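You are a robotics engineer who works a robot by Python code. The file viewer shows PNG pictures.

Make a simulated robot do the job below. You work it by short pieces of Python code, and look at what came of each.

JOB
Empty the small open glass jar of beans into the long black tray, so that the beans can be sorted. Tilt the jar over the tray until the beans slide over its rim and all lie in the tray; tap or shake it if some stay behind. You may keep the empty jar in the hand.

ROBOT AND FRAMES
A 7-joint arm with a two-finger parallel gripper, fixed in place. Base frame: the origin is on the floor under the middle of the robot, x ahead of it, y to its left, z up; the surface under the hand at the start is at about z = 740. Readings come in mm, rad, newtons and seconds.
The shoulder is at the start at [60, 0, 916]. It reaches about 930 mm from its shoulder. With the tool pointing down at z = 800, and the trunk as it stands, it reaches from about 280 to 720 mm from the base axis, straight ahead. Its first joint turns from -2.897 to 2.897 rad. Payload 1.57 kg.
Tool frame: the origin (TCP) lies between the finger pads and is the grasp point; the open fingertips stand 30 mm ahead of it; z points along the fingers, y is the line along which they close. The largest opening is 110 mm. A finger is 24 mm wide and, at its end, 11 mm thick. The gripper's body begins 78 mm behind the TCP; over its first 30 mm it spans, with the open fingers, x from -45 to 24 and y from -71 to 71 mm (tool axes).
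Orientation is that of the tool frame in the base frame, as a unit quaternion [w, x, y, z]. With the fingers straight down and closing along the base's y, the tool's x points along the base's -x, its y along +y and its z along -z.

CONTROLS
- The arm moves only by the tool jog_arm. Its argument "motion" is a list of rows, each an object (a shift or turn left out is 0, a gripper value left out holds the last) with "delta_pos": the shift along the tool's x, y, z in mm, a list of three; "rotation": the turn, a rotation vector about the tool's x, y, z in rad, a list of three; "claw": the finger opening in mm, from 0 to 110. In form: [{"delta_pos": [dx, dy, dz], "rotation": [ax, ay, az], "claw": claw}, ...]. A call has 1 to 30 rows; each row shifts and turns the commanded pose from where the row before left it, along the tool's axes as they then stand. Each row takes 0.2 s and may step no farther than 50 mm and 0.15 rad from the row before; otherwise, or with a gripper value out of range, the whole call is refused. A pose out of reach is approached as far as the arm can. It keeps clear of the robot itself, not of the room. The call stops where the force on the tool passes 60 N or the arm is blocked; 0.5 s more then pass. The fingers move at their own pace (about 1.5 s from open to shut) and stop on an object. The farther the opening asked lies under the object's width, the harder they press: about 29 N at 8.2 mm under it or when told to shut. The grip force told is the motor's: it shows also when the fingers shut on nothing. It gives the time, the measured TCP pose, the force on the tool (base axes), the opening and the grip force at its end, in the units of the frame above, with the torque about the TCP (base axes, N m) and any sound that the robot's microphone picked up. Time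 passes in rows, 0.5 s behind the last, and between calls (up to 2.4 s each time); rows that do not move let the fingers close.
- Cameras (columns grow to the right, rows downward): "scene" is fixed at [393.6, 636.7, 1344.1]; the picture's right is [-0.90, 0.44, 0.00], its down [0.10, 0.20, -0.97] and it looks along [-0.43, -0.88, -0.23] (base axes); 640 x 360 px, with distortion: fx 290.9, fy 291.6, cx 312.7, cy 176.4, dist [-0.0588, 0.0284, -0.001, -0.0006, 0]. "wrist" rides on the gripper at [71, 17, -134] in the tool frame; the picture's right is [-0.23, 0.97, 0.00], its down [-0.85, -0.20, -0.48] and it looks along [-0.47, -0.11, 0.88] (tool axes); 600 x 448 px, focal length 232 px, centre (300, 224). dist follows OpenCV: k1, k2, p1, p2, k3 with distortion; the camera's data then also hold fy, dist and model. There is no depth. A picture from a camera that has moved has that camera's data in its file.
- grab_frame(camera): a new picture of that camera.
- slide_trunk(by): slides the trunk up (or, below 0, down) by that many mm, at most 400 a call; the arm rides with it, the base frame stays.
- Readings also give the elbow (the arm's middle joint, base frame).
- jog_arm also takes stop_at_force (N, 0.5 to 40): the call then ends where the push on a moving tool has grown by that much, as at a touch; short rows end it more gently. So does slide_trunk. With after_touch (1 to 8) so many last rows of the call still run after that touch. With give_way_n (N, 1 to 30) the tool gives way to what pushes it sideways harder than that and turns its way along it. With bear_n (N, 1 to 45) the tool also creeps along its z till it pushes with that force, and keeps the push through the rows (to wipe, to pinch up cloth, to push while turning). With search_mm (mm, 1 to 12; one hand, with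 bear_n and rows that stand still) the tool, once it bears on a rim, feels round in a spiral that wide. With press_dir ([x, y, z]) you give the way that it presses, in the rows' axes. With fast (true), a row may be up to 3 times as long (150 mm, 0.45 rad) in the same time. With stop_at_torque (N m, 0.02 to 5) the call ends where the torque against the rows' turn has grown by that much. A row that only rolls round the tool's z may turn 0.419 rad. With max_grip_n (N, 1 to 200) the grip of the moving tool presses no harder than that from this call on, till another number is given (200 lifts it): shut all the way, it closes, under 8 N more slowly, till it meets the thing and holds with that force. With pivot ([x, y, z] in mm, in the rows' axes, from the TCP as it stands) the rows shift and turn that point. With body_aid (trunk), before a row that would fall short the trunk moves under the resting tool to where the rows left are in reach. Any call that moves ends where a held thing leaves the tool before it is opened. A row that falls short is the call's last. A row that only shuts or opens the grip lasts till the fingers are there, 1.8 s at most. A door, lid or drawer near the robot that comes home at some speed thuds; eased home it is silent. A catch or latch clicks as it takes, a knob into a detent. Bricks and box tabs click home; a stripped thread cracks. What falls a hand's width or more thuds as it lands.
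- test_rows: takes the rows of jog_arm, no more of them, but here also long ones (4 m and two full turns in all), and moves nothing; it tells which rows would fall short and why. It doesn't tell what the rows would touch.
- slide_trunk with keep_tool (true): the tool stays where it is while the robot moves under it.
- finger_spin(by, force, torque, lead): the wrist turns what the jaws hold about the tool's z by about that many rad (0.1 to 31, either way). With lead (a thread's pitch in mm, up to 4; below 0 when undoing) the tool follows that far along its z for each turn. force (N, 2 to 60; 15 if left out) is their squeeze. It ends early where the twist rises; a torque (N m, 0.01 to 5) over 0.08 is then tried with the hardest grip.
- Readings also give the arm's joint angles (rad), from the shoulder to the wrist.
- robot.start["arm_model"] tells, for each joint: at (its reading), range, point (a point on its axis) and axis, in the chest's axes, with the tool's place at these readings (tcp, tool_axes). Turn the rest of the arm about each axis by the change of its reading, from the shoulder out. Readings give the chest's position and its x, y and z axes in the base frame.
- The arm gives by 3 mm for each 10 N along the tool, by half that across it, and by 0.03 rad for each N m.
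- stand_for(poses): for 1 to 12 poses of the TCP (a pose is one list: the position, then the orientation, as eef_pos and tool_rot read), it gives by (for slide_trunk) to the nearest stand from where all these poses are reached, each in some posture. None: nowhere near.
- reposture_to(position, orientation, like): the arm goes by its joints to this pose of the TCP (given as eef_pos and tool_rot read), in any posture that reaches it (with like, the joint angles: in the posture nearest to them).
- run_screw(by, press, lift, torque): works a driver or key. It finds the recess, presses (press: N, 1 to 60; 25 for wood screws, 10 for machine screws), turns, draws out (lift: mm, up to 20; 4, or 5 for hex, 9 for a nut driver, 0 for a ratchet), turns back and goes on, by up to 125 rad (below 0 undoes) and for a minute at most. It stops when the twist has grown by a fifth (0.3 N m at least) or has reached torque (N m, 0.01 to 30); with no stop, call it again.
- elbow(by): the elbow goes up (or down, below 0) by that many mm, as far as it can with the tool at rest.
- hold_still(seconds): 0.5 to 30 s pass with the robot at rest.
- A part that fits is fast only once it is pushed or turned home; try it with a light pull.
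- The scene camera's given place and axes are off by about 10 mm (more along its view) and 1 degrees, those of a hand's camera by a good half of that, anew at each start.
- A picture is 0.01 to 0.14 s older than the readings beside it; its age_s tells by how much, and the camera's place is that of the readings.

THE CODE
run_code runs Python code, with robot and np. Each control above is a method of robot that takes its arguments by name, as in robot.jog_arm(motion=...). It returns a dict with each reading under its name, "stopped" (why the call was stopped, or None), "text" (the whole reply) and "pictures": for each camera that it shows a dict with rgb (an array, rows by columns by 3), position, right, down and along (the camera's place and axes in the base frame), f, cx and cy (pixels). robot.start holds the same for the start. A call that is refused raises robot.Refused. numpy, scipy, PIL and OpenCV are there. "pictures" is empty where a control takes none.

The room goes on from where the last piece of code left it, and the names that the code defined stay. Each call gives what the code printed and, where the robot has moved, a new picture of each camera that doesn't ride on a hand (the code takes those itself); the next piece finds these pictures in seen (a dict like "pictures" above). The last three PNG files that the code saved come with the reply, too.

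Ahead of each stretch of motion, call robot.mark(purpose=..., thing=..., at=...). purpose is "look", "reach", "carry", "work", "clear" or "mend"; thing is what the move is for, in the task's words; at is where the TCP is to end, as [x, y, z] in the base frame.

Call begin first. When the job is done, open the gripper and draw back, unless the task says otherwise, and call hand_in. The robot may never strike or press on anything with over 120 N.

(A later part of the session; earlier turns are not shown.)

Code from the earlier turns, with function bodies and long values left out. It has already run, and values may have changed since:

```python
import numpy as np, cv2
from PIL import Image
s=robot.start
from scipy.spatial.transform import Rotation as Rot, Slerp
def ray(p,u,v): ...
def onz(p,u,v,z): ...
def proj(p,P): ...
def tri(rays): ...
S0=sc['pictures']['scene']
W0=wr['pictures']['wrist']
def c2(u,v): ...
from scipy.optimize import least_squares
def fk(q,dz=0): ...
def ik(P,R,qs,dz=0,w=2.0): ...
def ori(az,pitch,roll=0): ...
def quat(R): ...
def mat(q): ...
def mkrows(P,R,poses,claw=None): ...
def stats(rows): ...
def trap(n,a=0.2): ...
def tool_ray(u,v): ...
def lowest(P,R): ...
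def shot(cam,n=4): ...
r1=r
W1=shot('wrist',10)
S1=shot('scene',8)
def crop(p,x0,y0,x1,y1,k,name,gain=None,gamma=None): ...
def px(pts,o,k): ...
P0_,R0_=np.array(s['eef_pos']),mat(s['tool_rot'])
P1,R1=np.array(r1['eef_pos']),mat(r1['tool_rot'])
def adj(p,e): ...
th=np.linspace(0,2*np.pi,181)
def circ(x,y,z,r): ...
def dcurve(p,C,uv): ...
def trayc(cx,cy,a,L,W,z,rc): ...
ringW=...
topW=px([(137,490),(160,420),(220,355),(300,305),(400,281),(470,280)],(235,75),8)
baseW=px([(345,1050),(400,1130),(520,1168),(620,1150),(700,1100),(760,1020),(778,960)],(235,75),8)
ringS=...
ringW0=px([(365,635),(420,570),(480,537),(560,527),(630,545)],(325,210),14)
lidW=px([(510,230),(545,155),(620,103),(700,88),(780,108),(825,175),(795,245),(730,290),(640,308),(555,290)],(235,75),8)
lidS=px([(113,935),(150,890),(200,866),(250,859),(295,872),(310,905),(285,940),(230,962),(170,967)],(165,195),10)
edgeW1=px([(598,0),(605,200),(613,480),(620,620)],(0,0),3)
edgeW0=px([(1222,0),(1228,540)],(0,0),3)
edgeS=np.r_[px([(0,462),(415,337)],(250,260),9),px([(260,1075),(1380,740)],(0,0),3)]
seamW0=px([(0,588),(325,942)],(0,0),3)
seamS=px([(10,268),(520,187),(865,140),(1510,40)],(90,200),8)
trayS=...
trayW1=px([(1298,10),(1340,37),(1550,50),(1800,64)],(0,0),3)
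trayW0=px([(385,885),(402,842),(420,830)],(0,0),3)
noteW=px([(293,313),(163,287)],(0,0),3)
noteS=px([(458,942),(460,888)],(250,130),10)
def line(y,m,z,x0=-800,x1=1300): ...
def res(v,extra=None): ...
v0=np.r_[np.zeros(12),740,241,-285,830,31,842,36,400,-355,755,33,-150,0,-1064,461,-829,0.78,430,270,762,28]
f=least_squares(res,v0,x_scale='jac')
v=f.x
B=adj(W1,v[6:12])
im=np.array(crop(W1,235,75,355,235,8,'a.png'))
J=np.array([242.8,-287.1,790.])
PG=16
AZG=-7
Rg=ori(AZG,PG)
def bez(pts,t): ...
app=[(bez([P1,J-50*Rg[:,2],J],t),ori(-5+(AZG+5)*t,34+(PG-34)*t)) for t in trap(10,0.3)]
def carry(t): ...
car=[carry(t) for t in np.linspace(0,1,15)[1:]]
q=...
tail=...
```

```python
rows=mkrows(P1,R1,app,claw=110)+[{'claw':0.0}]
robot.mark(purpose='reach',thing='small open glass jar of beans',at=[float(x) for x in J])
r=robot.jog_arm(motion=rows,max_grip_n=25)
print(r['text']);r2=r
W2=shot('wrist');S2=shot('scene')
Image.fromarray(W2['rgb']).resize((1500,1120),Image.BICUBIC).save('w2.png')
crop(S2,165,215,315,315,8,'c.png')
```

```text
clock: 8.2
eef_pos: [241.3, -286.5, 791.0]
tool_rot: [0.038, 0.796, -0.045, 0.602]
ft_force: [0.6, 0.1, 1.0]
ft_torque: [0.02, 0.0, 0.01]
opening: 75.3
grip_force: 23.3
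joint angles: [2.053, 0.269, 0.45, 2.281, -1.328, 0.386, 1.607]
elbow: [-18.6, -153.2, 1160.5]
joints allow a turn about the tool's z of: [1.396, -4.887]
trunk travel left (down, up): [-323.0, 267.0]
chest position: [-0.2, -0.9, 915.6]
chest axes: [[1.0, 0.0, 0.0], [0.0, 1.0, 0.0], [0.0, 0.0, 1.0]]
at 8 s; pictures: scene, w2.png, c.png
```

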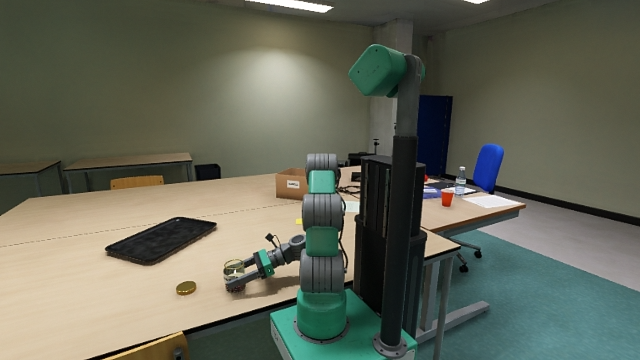

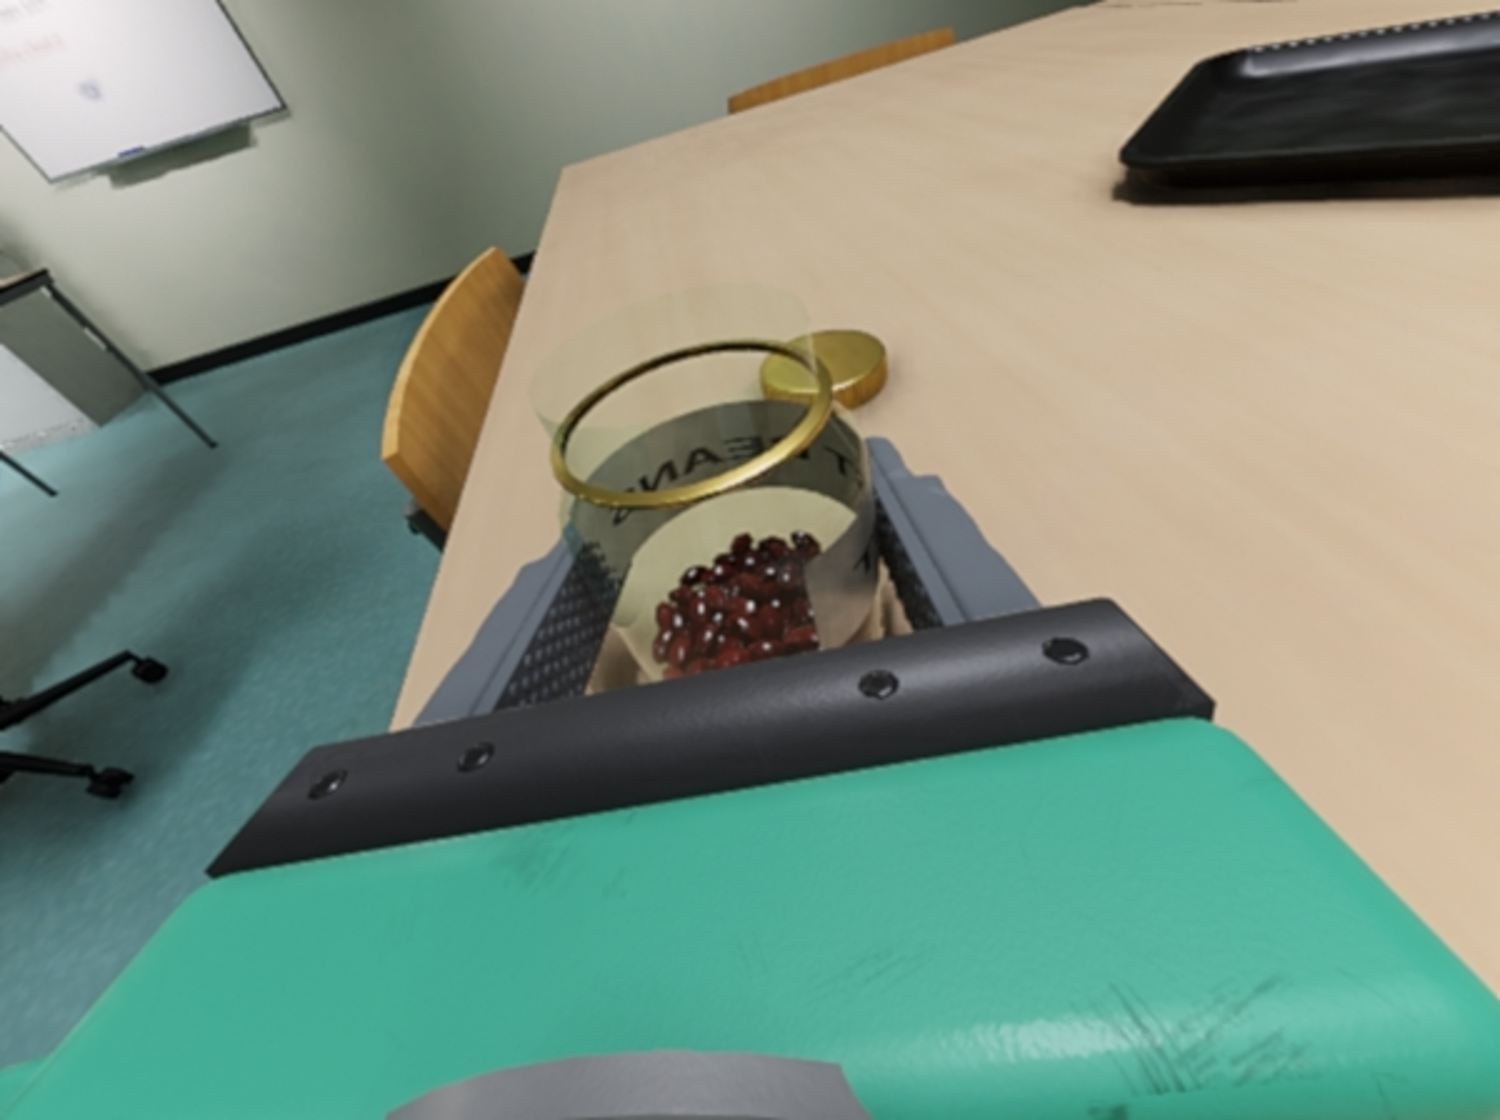

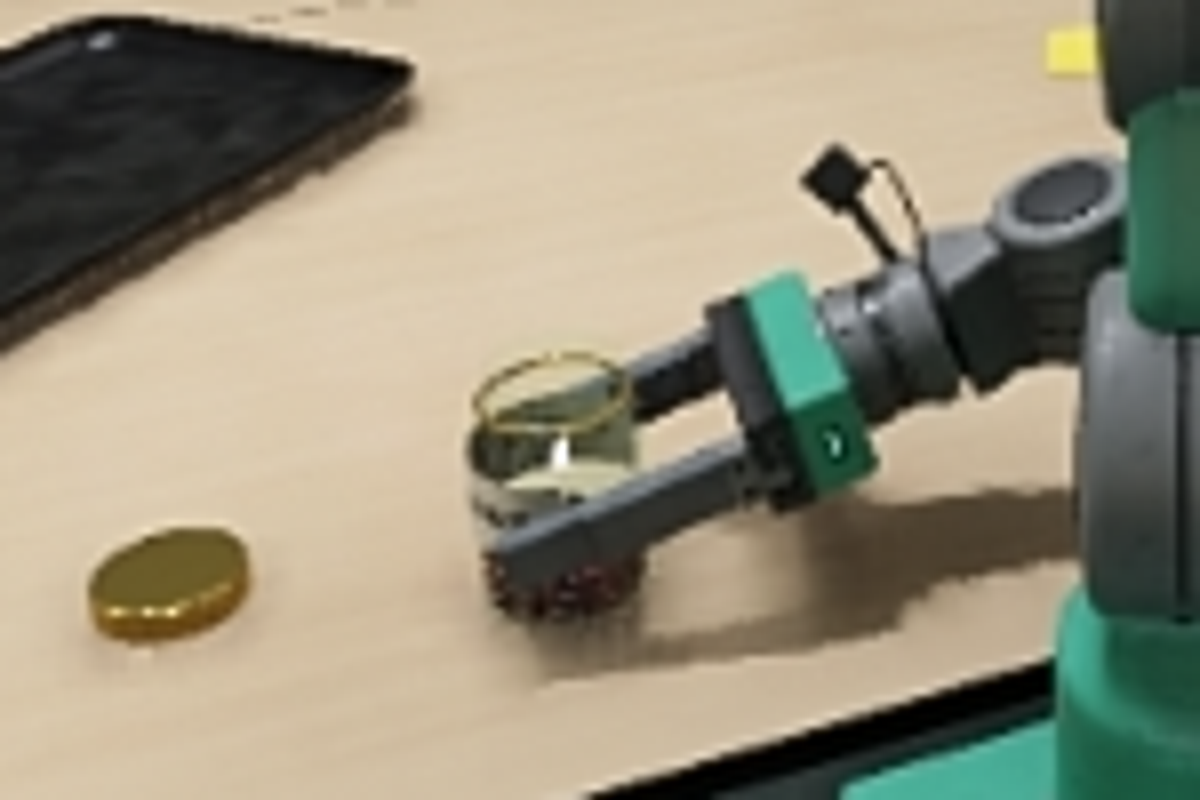

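```python
P2,R2=np.array(r2['eef_pos']),mat(r2['tool_rot'])
trayW2=px([(1120,155),(1160,108),(1200,62),(1250,45),(1400,22),(1495,10),(1150,169)],(0,0),2.5)
edgeW2=px([(563,168),(480,420),(392,722)],(0,0),2.5)
def ex2(v):
    Cc=adj(W2,v[6:12]); return [dcurve(Cc,trayc(*v[26:33]),trayW2),dcurve(Cc,line(v[23],v[24],v[12],120,1600),edgeW2)]
f=least_squares(lambda x:res(x,ex2),v,x_scale='jac');v=f.x
print(v[12:26],'tray',v[26:33],np.abs(f.fun).max())
TC=v[26:28];tu=np.array([np.cos(v[28]),np.sin(v[28])]);tn=np.array([tu[1],-tu[0]]);TL,TW,ZR=v[29:32];ZT=v[12]
def totool(X): return (X-P2)@R2
jx,jy=v[13:15]
JARP=totool(np.concatenate([circ(jx,jy,z,rr)[::5] for z,rr in((ZT,37),(ZT+40,38),(ZT+78,38),(832,32),(847,29.5))]))
RIM=totool(circ(jx,jy,847,28)); JAX=R2.T@[0,0,1]; MOUTH=totool(np.array([jx,jy,847]))
GP2=np.array([[x,y,z] for x in(-12,12) for y,z in((-49,30),(49,30),(-54,0),(54,0),(-56,-40),(56,-40))]+[[x,y,z] for x in(-45,24) for y in(-62,62) for z in(-75,-100,-125)]+[[95,y,z] for y in(0,42) for z in(-125,-165)]+[[42*np.cos(a),42*np.sin(a),z] for a in th[::20] for z in(-170,-243)],float)
def tloc(X): X=np.atleast_2d(X); return np.c_[(X[:,:2]-TC)@tu,(X[:,:2]-TC)@tn,X[:,2]]
def ground(X):
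    l=tloc(X); e=np.maximum(np.abs(l[:,0])-TL/2,np.abs(l[:,1])-TW/2)
    return np.interp(e,[-45,-20,15,30],[ZT+4,ZR+1,ZR+1,ZT])
def clear(P,R,pts): X=P+pts@R.T; return (X[:,2]-ground(X)).min()
def lip(R): X=RIM@R.T; return X[X[:,2].argmin()]
def tilt(R): return np.degrees(np.arccos((R@JAX)[2]))
def report(P,R):
    a=R@JAX
    return f"P{P.round()} tilt {tilt(R):.0f} dir {np.degrees(np.arctan2(a[1],a[0])):.0f} lip{tloc(P+lip(R))[0].round()} jarclr {clear(P,R,JARP):.0f} handclr {clear(P,R,GP2):.0f} wrist {np.linalg.norm(P-243*R[:,2]-[60,0,916]):.0f}"
from scipy.interpolate import PchipInterpolator as Pch
# roll, pitch, az, lip u, lip n, lip z
K=np.array([[55,20,-63,38,-36,823],[75,21,-63,42,-34,789],[90,21,-63,42,-34,773],[105,21,-63,42,-34,767],[125,20,-63,41,-34,767],[150,16,-63,38,-34,771],[175,9,-63,34,-34,778]],float)
KI=Pch(K[:,0],K[:,1:])
def pour(ro):
    pt,az,lu,ln,lz=KI(ro);R=ori(az,pt,-ro)
    L=np.r_[TC+lu*tu+ln*tn,lz]; return L-lip(R),R
for ro in range(55,176,10): print(ro,report(*pour(ro)))
```

```text
[  738.542   242.673  -287.177   831.895    30.164   846.84     36.366
   399.95   -350.288   752.141    31.263  -148.753    -0.002 -1070.471] tray [ 464.506 -829.753    0.762  430.299  303.446  758.931   33.542] 1.6631681370336635
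55 P[ 414. -808.  810.] tilt 52 dir 32 lip[ 38. -36. 823.] jarclr 7 handclr 4 wrist 655
65 P[ 418. -810.  802.] tilt 61 dir 34 lip[ 41. -35. 804.] jarclr 1 handclr -2 wrist 660
75 P[ 421. -812.  797.] tilt 70 dir 37 lip[ 42. -34. 789.] jarclr 2 handclr -4 wrist 663
85 P[ 424. -814.  794.] tilt 80 dir 40 lip[ 42. -34. 777.] jarclr 6 handclr -5 wrist 666
95 P[ 429. -814.  797.] tilt 89 dir 43 lip[ 42. -34. 770.] jarclr 16 handclr -3 wrist 668
105 P[ 435. -813.  802.] tilt 97 dir 47 lip[ 42. -34. 767.] jarclr 18 handclr 2 wrist 669
115 P[ 442. -811.  810.] tilt 106 dir 51 lip[ 42. -34. 767.] jarclr 23 handclr 10 wrist 670
125 P[ 448. -808.  816.] tilt 115 dir 56 lip[ 41. -34. 767.] jarclr 23 handclr 19 wrist 669
135 P[ 454. -804.  823.] tilt 124 dir 62 lip[ 40. -34. 768.] jarclr 24 handclr 30 wrist 666
145 P[ 460. -799.  829.] tilt 132 dir 68 lip[ 39. -34. 770.] jarclr 26 handclr 31 wrist 661
155 P[ 464. -792.  834.] tilt 140 dir 77 lip[ 37. -34. 772.] jarclr 29 handclr 23 wrist 655
165 P[ 465. -785.  838.] tilt 148 dir 88 lip[ 36. -34. 775.] jarclr 31 handclr 14 wrist 647
175 P[ 464. -779.  841.] tilt 155 dir 105 lip[ 34. -34. 778.] jarclr 35 handclr 7 wrist 639
at 8 s; pictures: none, as the robot has not moved
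```

```python
K=np.array([[55,20,-63,44,-36,842],[75,21,-63.5,48,-32,807],[90,21,-64,50,-31,791],[105,21,-64,50,-31,778],[125,20,-64,48,-31,770],[150,16,-64,44,-28,773],[175,9,-64,38,-22,786]],float)
KI=Pch(K[:,0],K[:,1:])
for ro in range(55,176,10): print(ro,report(*pour(ro)))
Pe,Re=pour(55)
def carry(t):
    P=bez([P2,P2+[0,0,110],[340,-560,885],Pe],t)
    sm=t*t*(3-2*t)
    return P,ori(AZG+(-63-AZG)*t**1.7,PG+4*sm,-55*max(0,(t-0.6)/0.4)**1.6)
tt=np.linspace(0,1,400);pp=[carry(t) for t in tt]
ds=[max(np.linalg.norm(b[0]-a[0])/40,Rot.from_matrix(a[1].T@b[1]).magnitude()/0.13) for a,b in zip(pp[:-1],pp[1:])]
S_=np.r_[0,np.cumsum(ds)];S_/=S_[-1]
car=[carry(np.interp(x,S_,tt)) for x in trap(26,0.22)]
for P,R in car: print(report(P,R))
rows=mkrows(P2,R2,car);print(stats(rows))
t1=robot.test_rows(motion=mkrows(P2,R2,car+[pour(x) for x in(90,115,145,175)]))['text'];print(t1)
assert t1.startswith('every row') and stats(rows)[2]<0.15 and stats(rows)[1]<50
assert min(clear(P,R,np.r_[JARP,GP2]) for P,R in car[4:])>14
robot.mark(purpose='carry',thing='small open glass jar of beans',at=[float(x) for x in Pe])
r=robot.jog_arm(motion=rows);print(r['text']);r3=r
W3=shot('wrist');S3=shot('scene')
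def overlay(p,e,name,box,k,P,R):
    a=adj(p,e);im=np.array(crop(p,*box,k,name))
    for Cv,col in((trayc(*v[26:33]),(255,0,0)),(P+RIM@R.T,(0,255,255))):
        Cv=Cv[(Cv-a['position'])@a['along']>15]
        for u in (proj(a,Cv)-box[:2])*k: cv2.circle(im,(int(u[0]),int(u[1])),2,col,-1)
    Image.fromarray(im).save(name)
P3,R3=np.array(r['eef_pos']),mat(r['tool_rot']);print(report(P3,R3))
overlay(W3,v[6:12],'w3.png',(0,0,600,448),2,P3,R3);overlay(S3,v[:6],'s3.png',(90,170,280,290),7,P3,R3)
```

```text
55 P[ 419. -804.  829.] tilt 52 dir 32 lip[ 44. -36. 842.] jarclr 26 handclr 23 wrist 653
65 P[ 422. -807.  820.] tilt 61 dir 34 lip[ 46. -34. 822.] jarclr 20 handclr 16 wrist 658
75 P[ 426. -809.  815.] tilt 70 dir 36 lip[ 48. -32. 807.] jarclr 20 handclr 14 wrist 662
85 P[ 431. -810.  813.] tilt 80 dir 39 lip[ 50. -31. 796.] jarclr 25 handclr 13 wrist 664
95 P[ 436. -810.  813.] tilt 89 dir 42 lip[ 50. -31. 786.] jarclr 32 handclr 13 wrist 667
105 P[ 442. -809.  813.] tilt 97 dir 46 lip[ 50. -31. 778.] jarclr 29 handclr 13 wrist 668
115 P[ 449. -808.  815.] tilt 106 dir 50 lip[ 49. -31. 773.] jarclr 29 handclr 16 wrist 669
125 P[ 455. -805.  819.] tilt 115 dir 55 lip[ 48. -31. 770.] jarclr 26 handclr 22 wrist 669
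135 P[ 461. -802.  825.] tilt 124 dir 61 lip[ 47. -30. 771.] jarclr 27 handclr 32 wrist 667
145 P[ 467. -798.  831.] tilt 132 dir 67 lip[ 45. -29. 772.] jarclr 28 handclr 33 wrist 664
155 P[ 472. -793.  836.] tilt 140 dir 76 lip[ 43. -27. 774.] jarclr 31 handclr 25 wrist 660
165 P[ 475. -789.  842.] tilt 148 dir 87 lip[ 41. -25. 779.] jarclr 36 handclr 19 wrist 654
175 P[ 476. -785.  849.] tilt 155 dir 104 lip[ 38. -22. 786.] jarclr 43 handclr 15 wrist 649
P[ 241. -287.  794.] tilt 0 dir -66 lip[ 204. -519.  849.] jarclr 2 handclr 33 wrist 269
P[ 242. -287.  802.] tilt 0 dir -64 lip[ 205. -518.  857.] jarclr 10 handclr 40 wrist 267
P[ 243. -291.  814.] tilt 0 dir -59 lip[ 206. -513.  870.] jarclr 23 handclr 53 wrist 267
P[ 247. -301.  829.] tilt 1 dir -49 lip[ 206. -503.  885.] jarclr 38 handclr 69 wrist 269
P[ 253. -319.  844.] tilt 1 dir -39 lip[ 203. -486.  900.] jarclr 52 handclr 83 wrist 277
P[ 262. -344.  856.] tilt 1 dir -34 lip[ 196. -461.  911.] jarclr 64 handclr 96 wrist 291
P[ 272. -372.  863.] tilt 1 dir -32 lip[ 184. -434.  919.] jarclr 72 handclr 104 wrist 308
P[ 282. -400.  868.] tilt 2 dir -31 lip[ 172. -407.  923.] jarclr 76 handclr 109 wrist 326
P[ 292. -429.  871.] tilt 2 dir -32 lip[ 159. -379.  926.] jarclr 79 handclr 112 wrist 345
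P[ 302. -457.  872.] tilt 2 dir -34 lip[ 146. -351.  927.] jarclr 80 handclr 113 wrist 364
P[ 312. -486.  873.] tilt 3 dir -36 lip[ 133. -323.  927.] jarclr 80 handclr 113 wrist 384
P[ 322. -515.  872.] tilt 3 dir -38 lip[ 119. -294.  926.] jarclr 79 handclr 112 wrist 405
P[ 332. -544.  870.] tilt 3 dir -15 lip[ 118. -271.  924.] jarclr 77 handclr 109 wrist 426
P[ 341. -572.  868.] tilt 5 dir 14 lip[ 117. -253.  921.] jarclr 74 handclr 104 wrist 448
P[ 351. -601.  865.] tilt 8 dir 27 lip[ 110. -233.  916.] jarclr 69 handclr 98 wrist 471
P[ 361. -630.  861.] tilt 13 dir 33 lip[ 102. -207.  910.] jarclr 63 handclr 91 wrist 494
P[ 370. -658.  857.] tilt 18 dir 35 lip[  93. -181.  902.] jarclr 38 handclr 67 wrist 518
P[ 380. -686.  853.] tilt 23 dir 35 lip[  85. -154.  893.] jarclr 30 handclr 53 wrist 542
P[ 388. -712.  848.] tilt 29 dir 35 lip[  77. -128.  884.] jarclr 25 handclr 53 wrist 565
P[ 396. -736.  844.] tilt 34 dir 34 lip[  69. -104.  874.] jarclr 23 handclr 50 wrist 587
P[ 404. -758.  839.] tilt 40 dir 34 lip[ 61. -82. 865.] jarclr 30 handclr 47 wrist 608
P[ 409. -775.  836.] tilt 44 dir 33 lip[ 55. -65. 857.] jarclr 30 handclr 34 wrist 624
P[ 413. -788.  833.] tilt 48 dir 32 lip[ 50. -52. 850.] jarclr 28 handclr 27 wrist 637
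P[ 416. -797.  831.] tilt 50 dir 32 lip[ 47. -43. 846.] jarclr 26 handclr 25 wrist 646
P[ 418. -803.  830.] tilt 51 dir 32 lip[ 45. -38. 843.] jarclr 26 handclr 24 wrist 651
P[ 419. -804.  829.] tilt 52 dir 32 lip[ 44. -36. 842.] jarclr 26 handclr 23 wrist 653
(26, np.float64(30.413080551717982), np.float64(0.09883200186488682))
every row is in reach
clock: 13.9
eef_pos: [417.3, -805.3, 825.3]
tool_rot: [0.492, 0.818, -0.058, 0.293]
ft_force: [0.1, -1.0, -2.3]
ft_torque: [0.03, 0.0, -0.02]
opening: 75.6
grip_force: 23.2
joint angles: [1.176, 1.127, -0.023, 0.866, -0.066, -0.047, 2.15]
elbow: [176.0, -274.1, 1019.2]
joints allow a turn about the tool's z of: [0.698, -5.061]
trunk travel left (down, up): [-323.0, 267.0]
chest position: [-0.2, -1.2, 915.6]
chest axes: [[1.0, 0.0, 0.0], [0.0, 1.0, 0.0003], [0.0, -0.0003, 1.0]]
P[ 417. -805.  825.] tilt 52 dir 31 lip[ 42. -36. 838.] jarclr 21 handclr 19 wrist 653
at 14 s; pictures: scene, w3.png, s3.png
```

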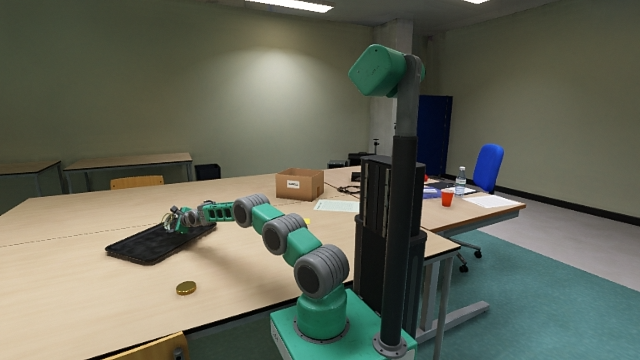

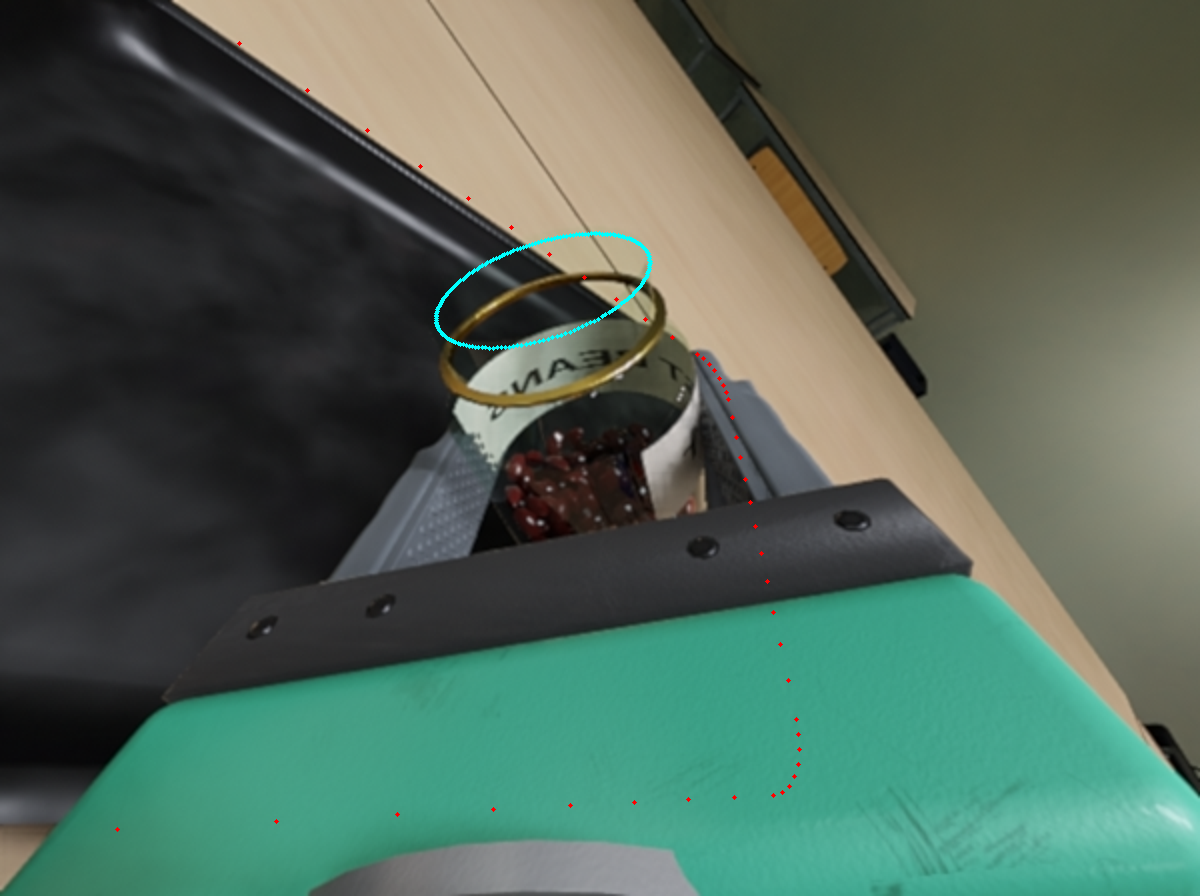

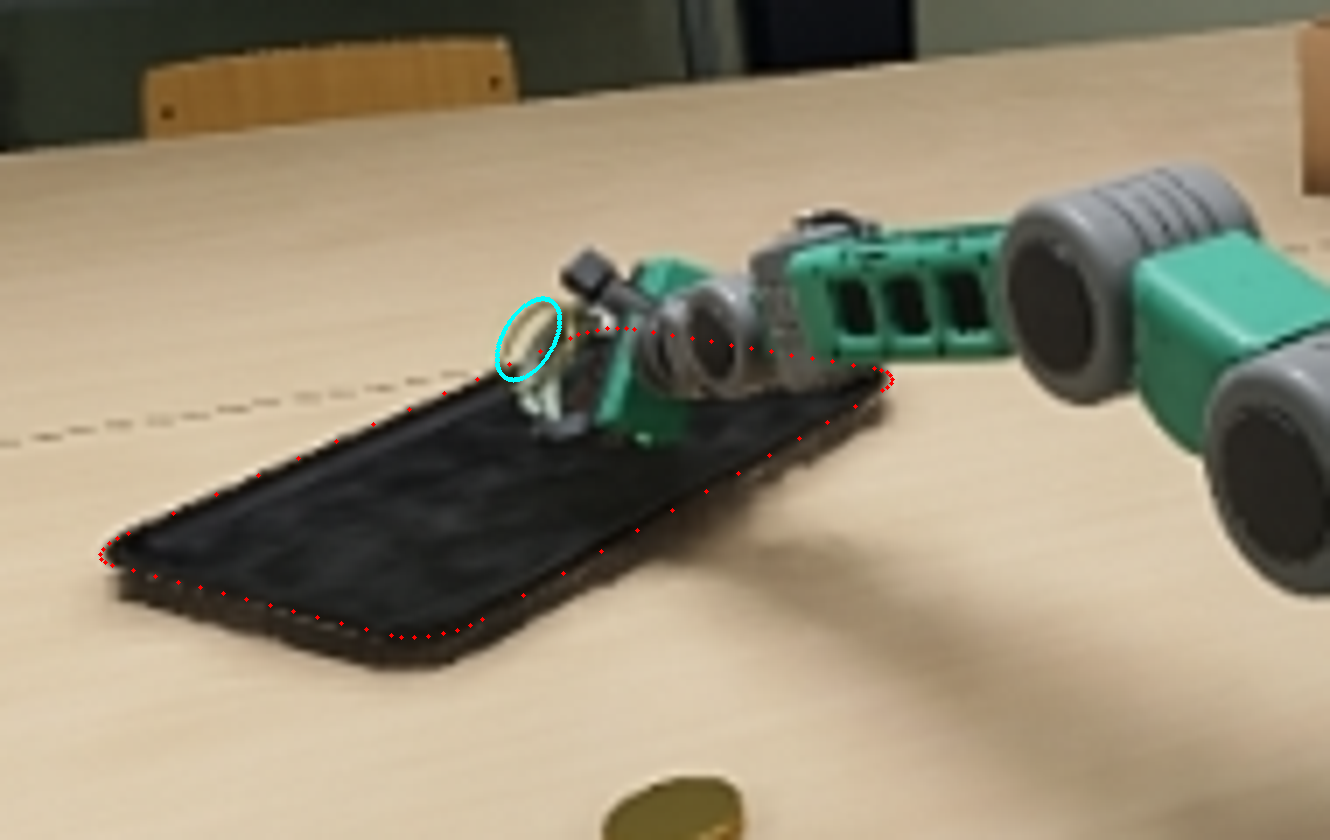

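```python
trayW3=px([(172,0),(300,93),(420,175),(520,245),(10,826),(45,825)],(0,0),2);seamW3=px([(428,0),(590,232)],(0,0),2)
def ex3(v):
    Cc=adj(W3,v[6:12]);T=trayc(*v[26:33]);return ex2(v)+[dcurve(Cc,T[(T-Cc['position'])@Cc['along']>15],trayW3)/1.5,dcurve(Cc,line(v[25],v[24],v[12],200,800),seamW3)]
f=least_squares(lambda x:res(x,ex3),v,x_scale='jac');print(f.x[12],f.x[26:33],np.abs(f.fun).max())
assert np.abs(f.x[26:33]-v[26:33]).max()<15
v=f.x;TC=v[26:28];tu=np.array([np.cos(v[28]),np.sin(v[28])]);tn=np.array([tu[1],-tu[0]]);TL,TW,ZR=v[29:32]
st=np.r_[2,4,5,5,5,4,4,3,3,np.full(19,1.75),1.2,0.55];ros=55+np.cumsum(st)
ps=[pour(x) for x in ros]
for x in ps[::4]+ps[-1:]: print(report(*x))
assert min(clear(P,R,np.r_[JARP,GP2]) for P,R in ps)>9
rows=mkrows(P3,R3,ps);t1=robot.test_rows(motion=rows)['text'];print(stats(rows),t1);assert t1.startswith('every')
robot.mark(purpose='work',thing='pour the beans from the jar into the long black tray',at=[float(x) for x in ps[-1][0]])
r=robot.jog_arm(motion=rows);print(r['text']);r4=r
P4,R4=np.array(r['eef_pos']),mat(r['tool_rot']);print(report(P4,R4))
W4=shot('wrist');S4=shot('scene')
crop(W4,0,0,600,448,2,'w.png',gamma=0.75);crop(S4,90,170,280,290,7,'s.png',gamma=0.75)
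```

```text
745.4950001506099 [ 465.697 -828.55     0.745  425.626  293.804  755.433   26.73 ] 6.530313298545932
P[ 421. -804.  827.] tilt 54 dir 32 lip[ 44. -35. 838.] jarclr 24 handclr 25 wrist 654
P[ 429. -808.  814.] tilt 71 dir 37 lip[ 48. -32. 806.] jarclr 20 handclr 14 wrist 662
P[ 436. -809.  813.] tilt 84 dir 41 lip[ 50. -31. 791.] jarclr 28 handclr 14 wrist 665
P[ 440. -809.  813.] tilt 90 dir 43 lip[ 50. -31. 784.] jarclr 32 handclr 13 wrist 667
P[ 444. -809.  813.] tilt 97 dir 46 lip[ 50. -31. 779.] jarclr 30 handclr 13 wrist 669
P[ 448. -807.  814.] tilt 103 dir 49 lip[ 50. -31. 775.] jarclr 29 handclr 14 wrist 669
P[ 452. -806.  816.] tilt 109 dir 52 lip[ 49. -31. 771.] jarclr 27 handclr 17 wrist 669
P[ 456. -804.  819.] tilt 114 dir 55 lip[ 48. -31. 770.] jarclr 26 handclr 22 wrist 669
P[ 457. -804.  819.] tilt 115 dir 55 lip[ 48. -31. 770.] jarclr 26 handclr 22 wrist 669
(30, np.float64(4.9175323619259625), np.float64(0.08669628390151844)) every row is in reach
clock: 20.6
eef_pos: [457.2, -804.8, 819.5]
tool_rot: [0.571, 0.707, 0.414, -0.046]
ft_force: [-0.6, 0.2, -1.8]
ft_torque: [-0.02, -0.01, -0.03]
opening: 75.5
grip_force: 21.9
joint angles: [1.108, 1.239, -0.049, 0.714, 0.014, 0.016, 0.965]
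elbow: [199.6, -275.4, 989.0]
joints allow a turn about the tool's z of: [1.92, -3.84]
trunk travel left (down, up): [-323.0, 267.0]
chest position: [-0.0, -1.2, 915.6]
chest axes: [[1.0, 0.0, -0.0003], [0.0, 1.0, 0.0003], [0.0003, -0.0003, 1.0]]
P[ 457. -805.  820.] tilt 115 dir 55 lip[ 48. -30. 770.] jarclr 26 handclr 22 wrist 669
at 21 s; pictures: scene, w.png, s.png
```

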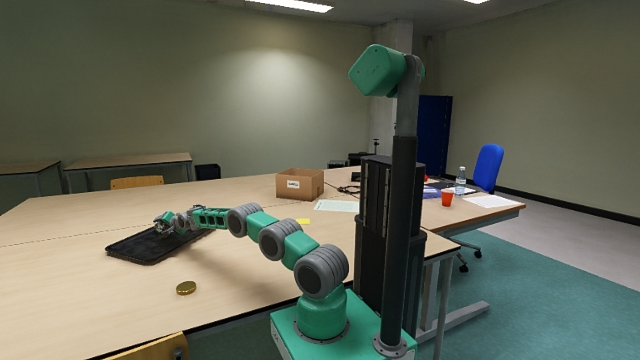

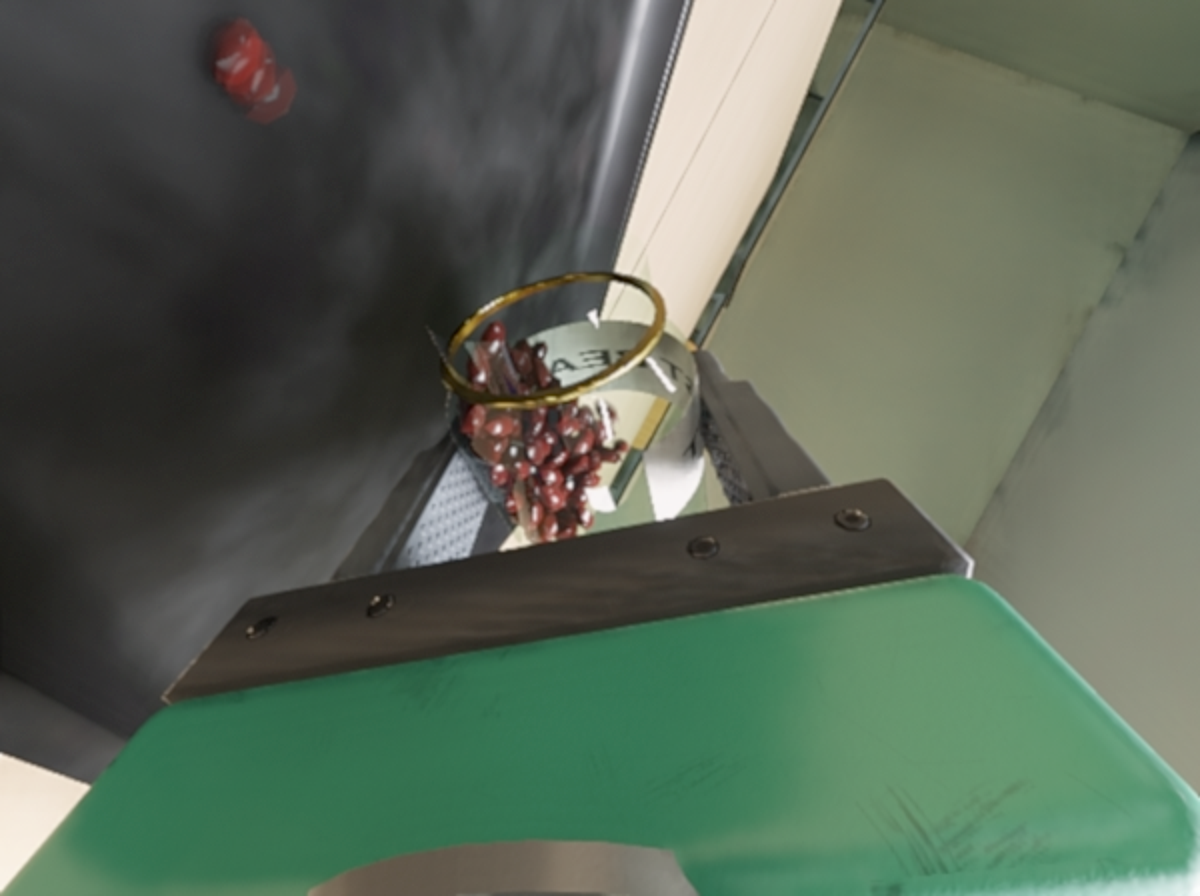

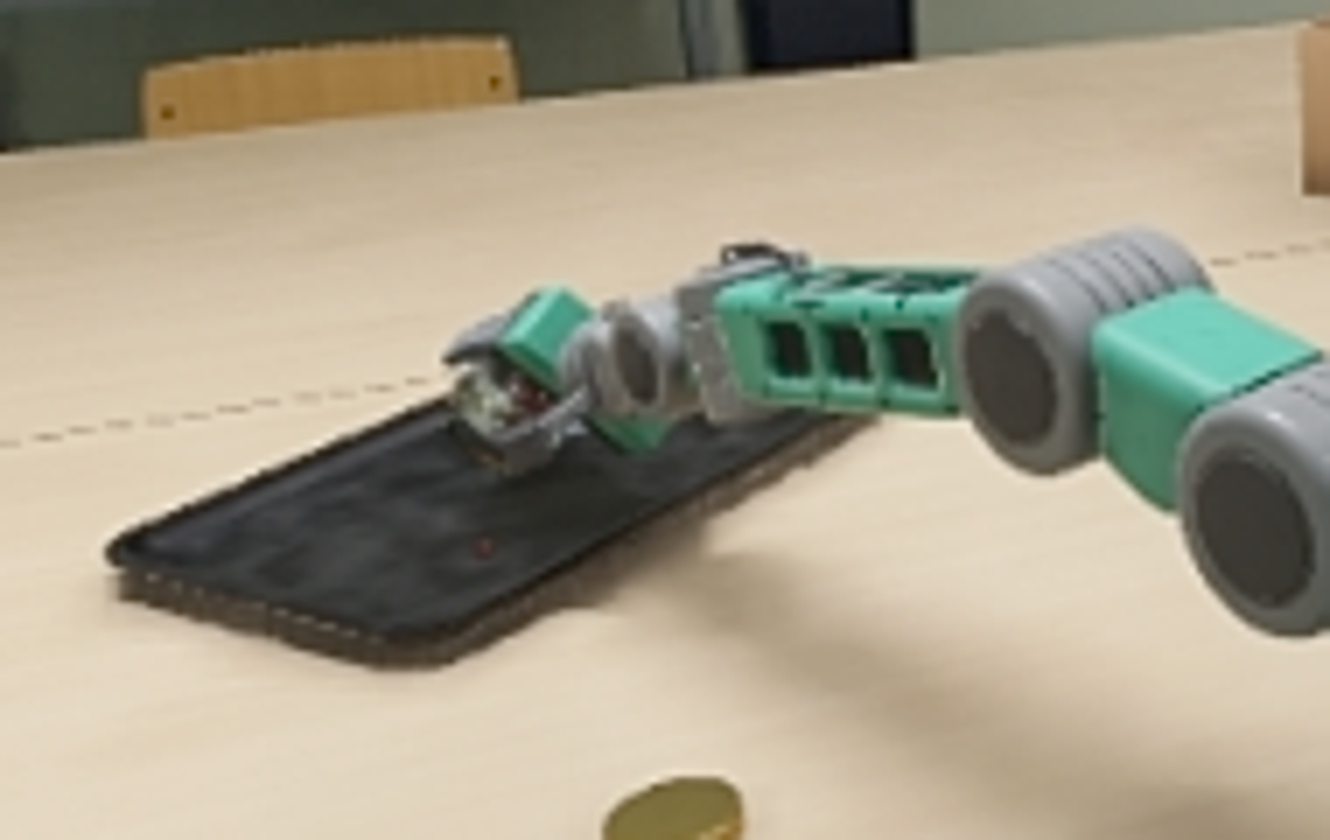

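```python
W4=shot('wrist',1);S4=shot('scene',3)
overlay(W4,v[6:12],'w.png',(0,0,600,448),2,P4,R4);crop(S4,90,190,250,280,8,'s.png',gamma=0.6)
def tline(v,n,u0,u1):
    c=v[26:28];u=np.array([np.cos(v[28]),np.sin(v[28])]);nn=np.array([u[1],-u[0]])
    return np.array([np.r_[c+a*u+n*v[30]/2*nn,v[31]] for a in np.linspace(u0,u1,10)])
def ex4(v):
    A=adj(W3,v[6:12]);Bc=adj(W4,v[6:12])
    return ex2(v)+[dcurve(A,tline(v,1,-200,250),trayW3[:4])/1.5,dcurve(A,tline(v,-1,-100,150),trayW3[4:])/3,dcurve(A,line(v[25],v[24],v[12],200,1300),seamW3),
      dcurve(Bc,tline(v,1,-200,250),px([(693,0),(655,125),(617,255)],(0,0),2))/1.5,dcurve(Bc,tline(v,-1,-200,40),px([(0,753),(88,785)],(0,0),2))/3,
      dcurve(Bc,line(v[25],v[24],v[12],200,1300),px([(775,0),(700,140),(640,250)],(0,0),2))]
f=least_squares(lambda x:res(x,ex4),v,x_scale='jac');print(f.x[6:12],f.x[12],f.x[26:33],np.abs(f.fun).max(),f.fun[-16:])
```

```text
[ 4.45   1.431 -2.107 -0.007 -0.002  0.009] 738.4564656228971 [ 462.57  -829.054    0.753  429.769  298.368  758.785   31.582] 1.8906389819455447 [ 1.008 -0.774 -1.011 -1.67   0.146  0.084  0.469  0.508  0.964  0.345
  0.189  0.145 -0.061  0.198 -0.494 -1.511]
at 22 s; pictures: w.png, s.png
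```

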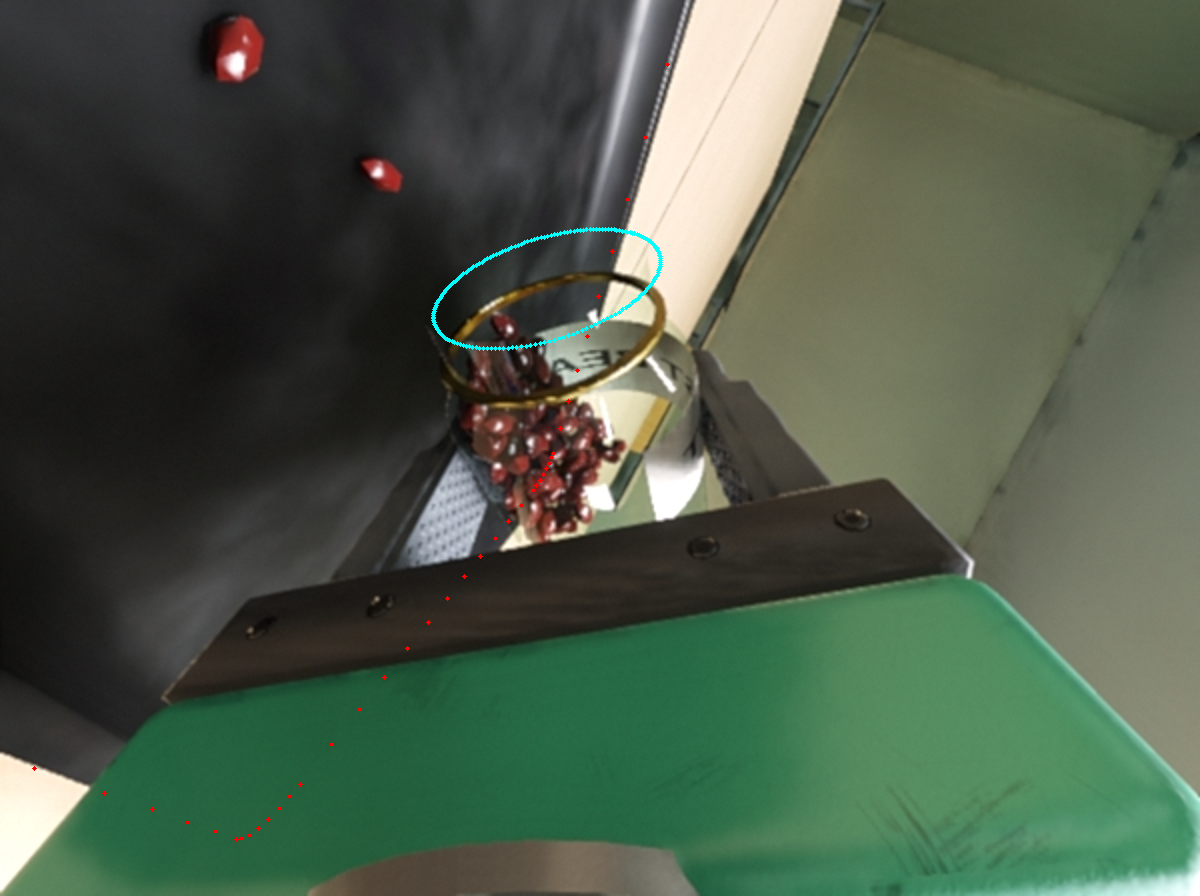

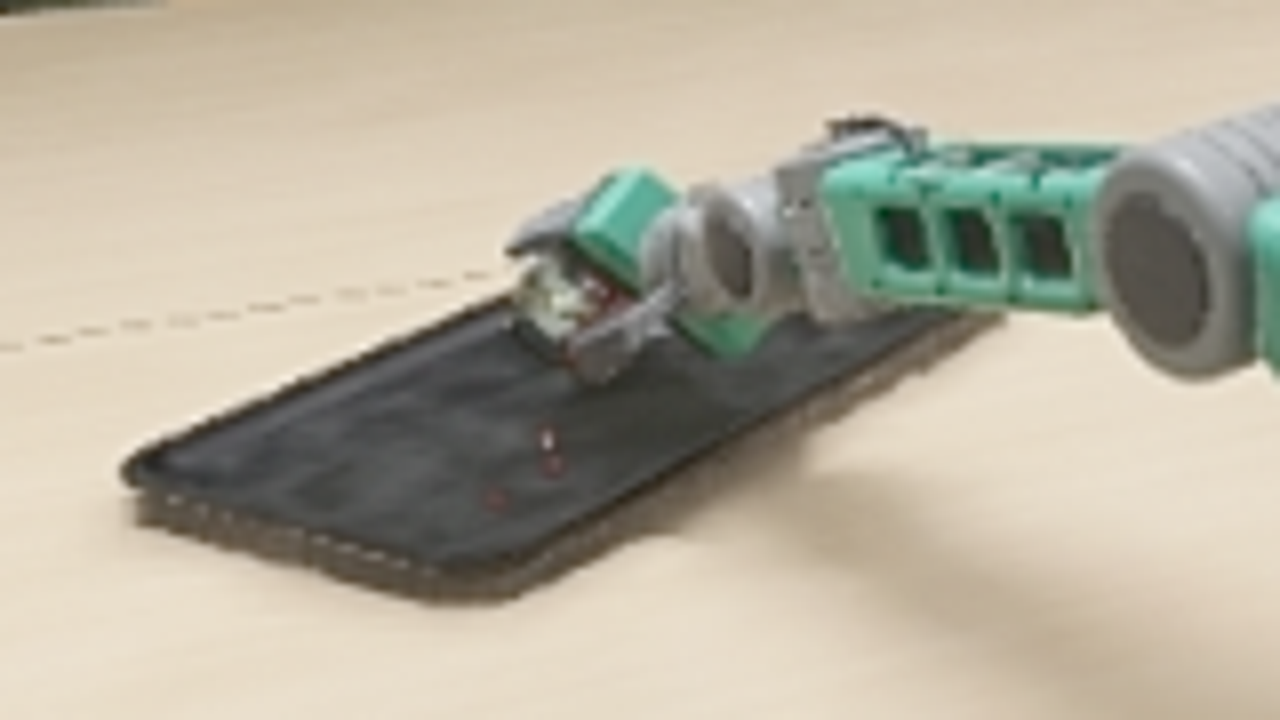

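```python
v=f.x;TC=v[26:28];tu=np.array([np.cos(v[28]),np.sin(v[28])]);tn=np.array([tu[1],-tu[0]]);TL,TW,ZR=v[29:32]
l4=tloc(P4+lip(R4))[0];print(l4)
print([tloc(onz(adj(S4,v[:6]),*u,746)).round() for u in px([(495,498),(553,462),(548,440)],(90,190),8)])
K=np.array([[125,20,-64,*l4],[135,19,-65,45,-29,767],[150,16.5,-65,38,-28,769],[165,12.5,-65,32,-26,776],[178,9,-65,28,-22,787]],float)
KI=Pch(K[:,0],K[:,1:])
ps=[pour(x) for x in 125+25*trap(30,0.07)]
for x in ps[::5]+ps[-1:]+[pour(165),pour(178)]: print(report(*x))
assert min(clear(P,R,np.r_[JARP,GP2]) for P,R in ps)>12
rows=mkrows(P4,R4,ps);t1=robot.test_rows(motion=rows)['text'];print(stats(rows),t1);assert t1.startswith('every')
robot.mark(purpose='work',thing='pour the beans from the jar into the long black tray',at=[float(x) for x in ps[-1][0]])
r=robot.jog_arm(motion=rows);print(r['text']);r5=r
P5,R5=np.array(r['eef_pos']),mat(r['tool_rot']);print(report(P5,R5))
W5=shot('wrist',1);S5=shot('scene',1)
crop(W5,0,0,600,448,2,'w.png',gamma=0.75);crop(S5,90,190,250,280,8,'s.png',gamma=0.7)
```

```text
[ 51.063 -28.058 770.292]
[array([[135., -57., 746.]]), array([[ 92., -52., 746.]]), array([[ 72., -27., 746.]])]
P[ 457. -805.  820.] tilt 115 dir 55 lip[ 51. -28. 770.] jarclr 26 handclr 23 wrist 669
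P[ 458. -804.  820.] tilt 119 dir 57 lip[ 48. -29. 768.] jarclr 24 handclr 25 wrist 668
P[ 459. -804.  821.] tilt 122 dir 59 lip[ 46. -29. 767.] jarclr 23 handclr 28 wrist 668
P[ 460. -803.  823.] tilt 126 dir 62 lip[ 43. -29. 767.] jarclr 23 handclr 32 wrist 667
P[ 461. -802.  826.] tilt 130 dir 65 lip[ 41. -29. 768.] jarclr 24 handclr 32 wrist 665
P[ 463. -800.  828.] tilt 134 dir 68 lip[ 39. -28. 768.] jarclr 25 handclr 28 wrist 664
P[ 464. -800.  829.] tilt 136 dir 71 lip[ 38. -28. 769.] jarclr 25 handclr 26 wrist 663
P[ 467. -793.  839.] tilt 148 dir 86 lip[ 32. -26. 776.] jarclr 33 handclr 17 wrist 655
P[ 466. -791.  850.] tilt 155 dir 110 lip[ 28. -22. 787.] jarclr 44 handclr 16 wrist 650
(30, np.float64(0.8168766865570533), np.float64(0.015943824336403914)) every row is in reach
clock: 28.3
eef_pos: [465.4, -798.1, 830.1]
tool_rot: [0.57, 0.59, 0.542, -0.18]
ft_force: [-0.5, 0.9, -1.9]
ft_torque: [0.04, -0.04, -0.01]
opening: 75.5
grip_force: 22.8
joint angles: [1.086, 1.19, -0.014, 0.766, 0.047, -0.082, 0.539]
elbow: [202.8, -266.5, 998.1]
joints allow a turn about the tool's z of: [2.443, -3.491]
trunk travel left (down, up): [-323.0, 267.0]
chest position: [-0.1, -1.1, 915.6]
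chest axes: [[1.0, 0.0, -0.0001], [0.0, 1.0, 0.0002], [0.0001, -0.0002, 1.0]]
P[ 465. -798.  830.] tilt 136 dir 71 lip[ 40. -28. 770.] jarclr 26 handclr 27 wrist 663
at 28 s; pictures: scene, w.png, s.png
```

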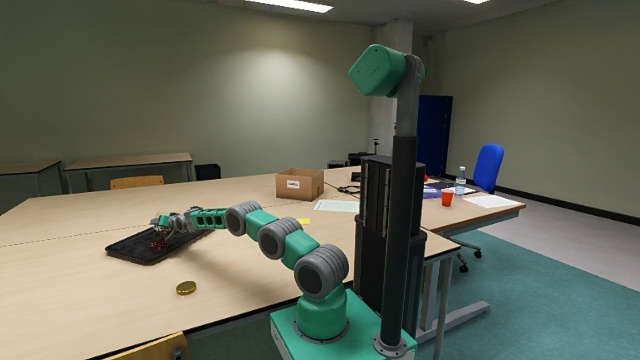

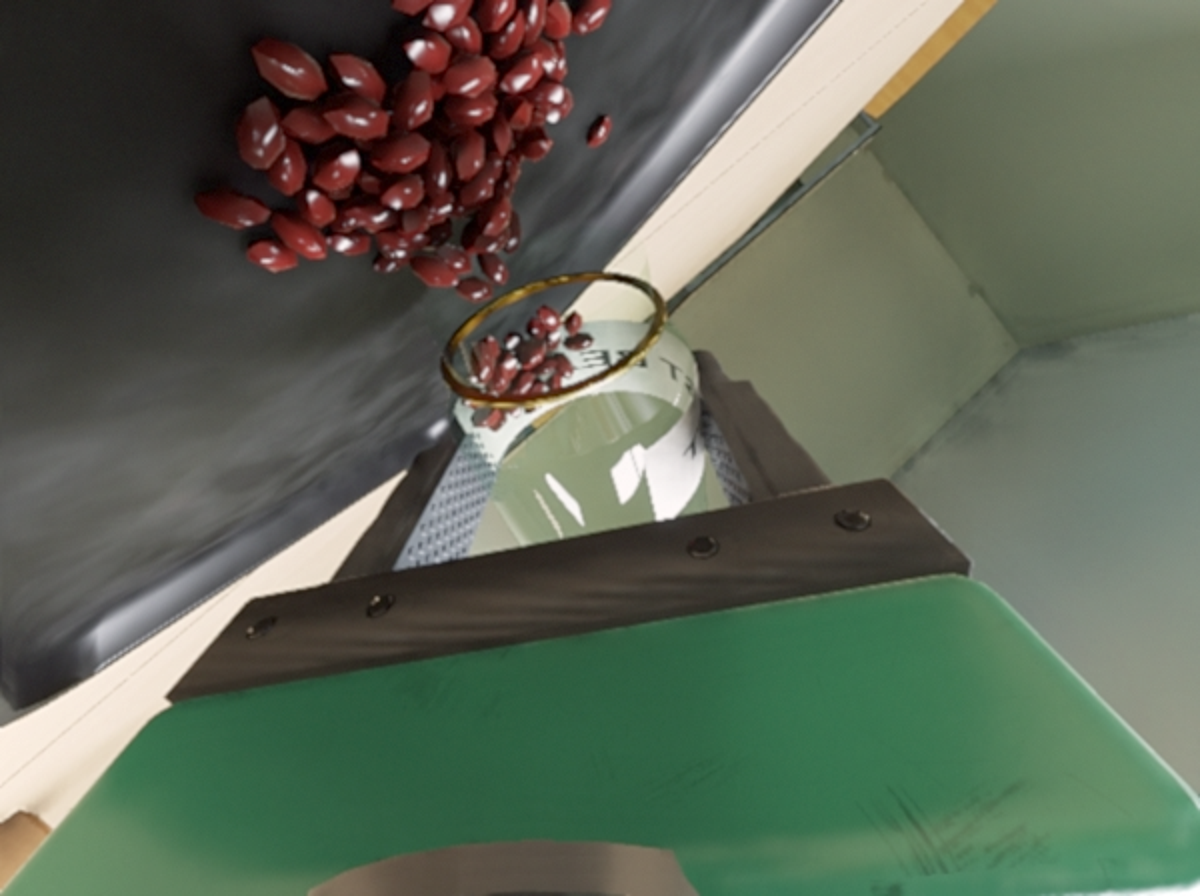

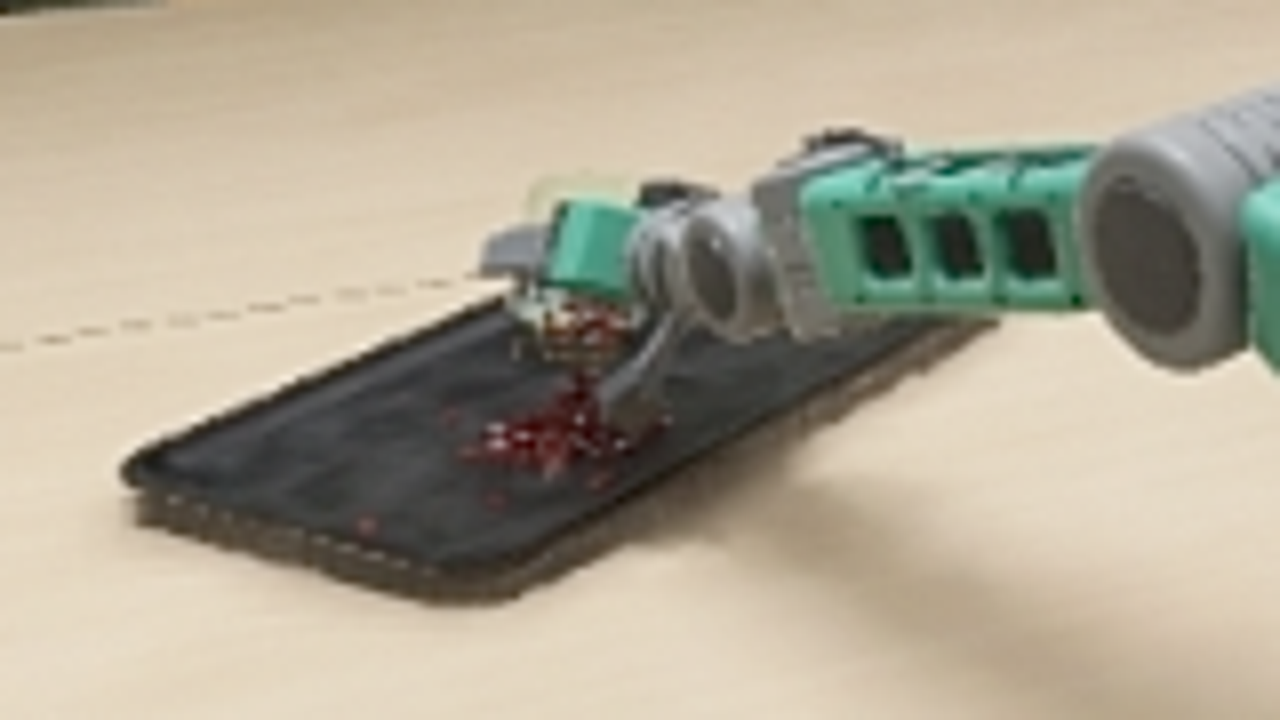

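```python
ps=[pour(x) for x in 150+28*trap(22,0.12)]
off=P5-pour(150)[0]
ps=[(P+off,R) for P,R in ps]
assert min(clear(P,R,np.r_[JARP,GP2]) for P,R in ps)>12
rows=mkrows(P5,R5,ps);t1=robot.test_rows(motion=rows)['text'];print(stats(rows),t1);assert t1.startswith('every')
robot.mark(purpose='work',thing='pour the last beans from the jar into the long black tray',at=[float(x) for x in ps[-1][0]])
r=robot.jog_arm(motion=rows);print(r['text']);r6=r
P6,R6=np.array(r['eef_pos']),mat(r['tool_rot']);print(report(P6,R6))
S6=shot('scene',3);W6=shot('wrist',1)
crop(W6,0,0,600,448,2,'w.png',gamma=0.75);crop(S6,90,190,250,280,8,'s.png',gamma=0.7)
```

```text
(22, np.float64(1.5143092916278755), np.float64(0.02619480747467873)) every row is in reach
clock: 34.0
eef_pos: [466.4, -792.5, 850.7]
tool_rot: [0.552, 0.421, 0.634, -0.339]
ft_force: [0.2, -0.7, -2.7]
ft_torque: [-0.01, 0.04, 0.0]
opening: 75.5
grip_force: 22.4
joint angles: [1.075, 1.121, 0.037, 0.848, 0.061, -0.274, 0.063]
elbow: [203.6, -263.6, 1012.1]
joints allow a turn about the tool's z of: [2.793, -2.967]
trunk travel left (down, up): [-323.0, 267.0]
chest position: [-0.1, -1.2, 915.6]
chest axes: [[1.0, 0.0, -0.0001], [0.0, 1.0, 0.0003], [0.0001, -0.0003, 1.0]]
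P[ 466. -792.  851.] tilt 155 dir 109 lip[ 28. -21. 788.] jarclr 44 handclr 17 wrist 652
at 34 s; pictures: scene, w.png, s.png
```

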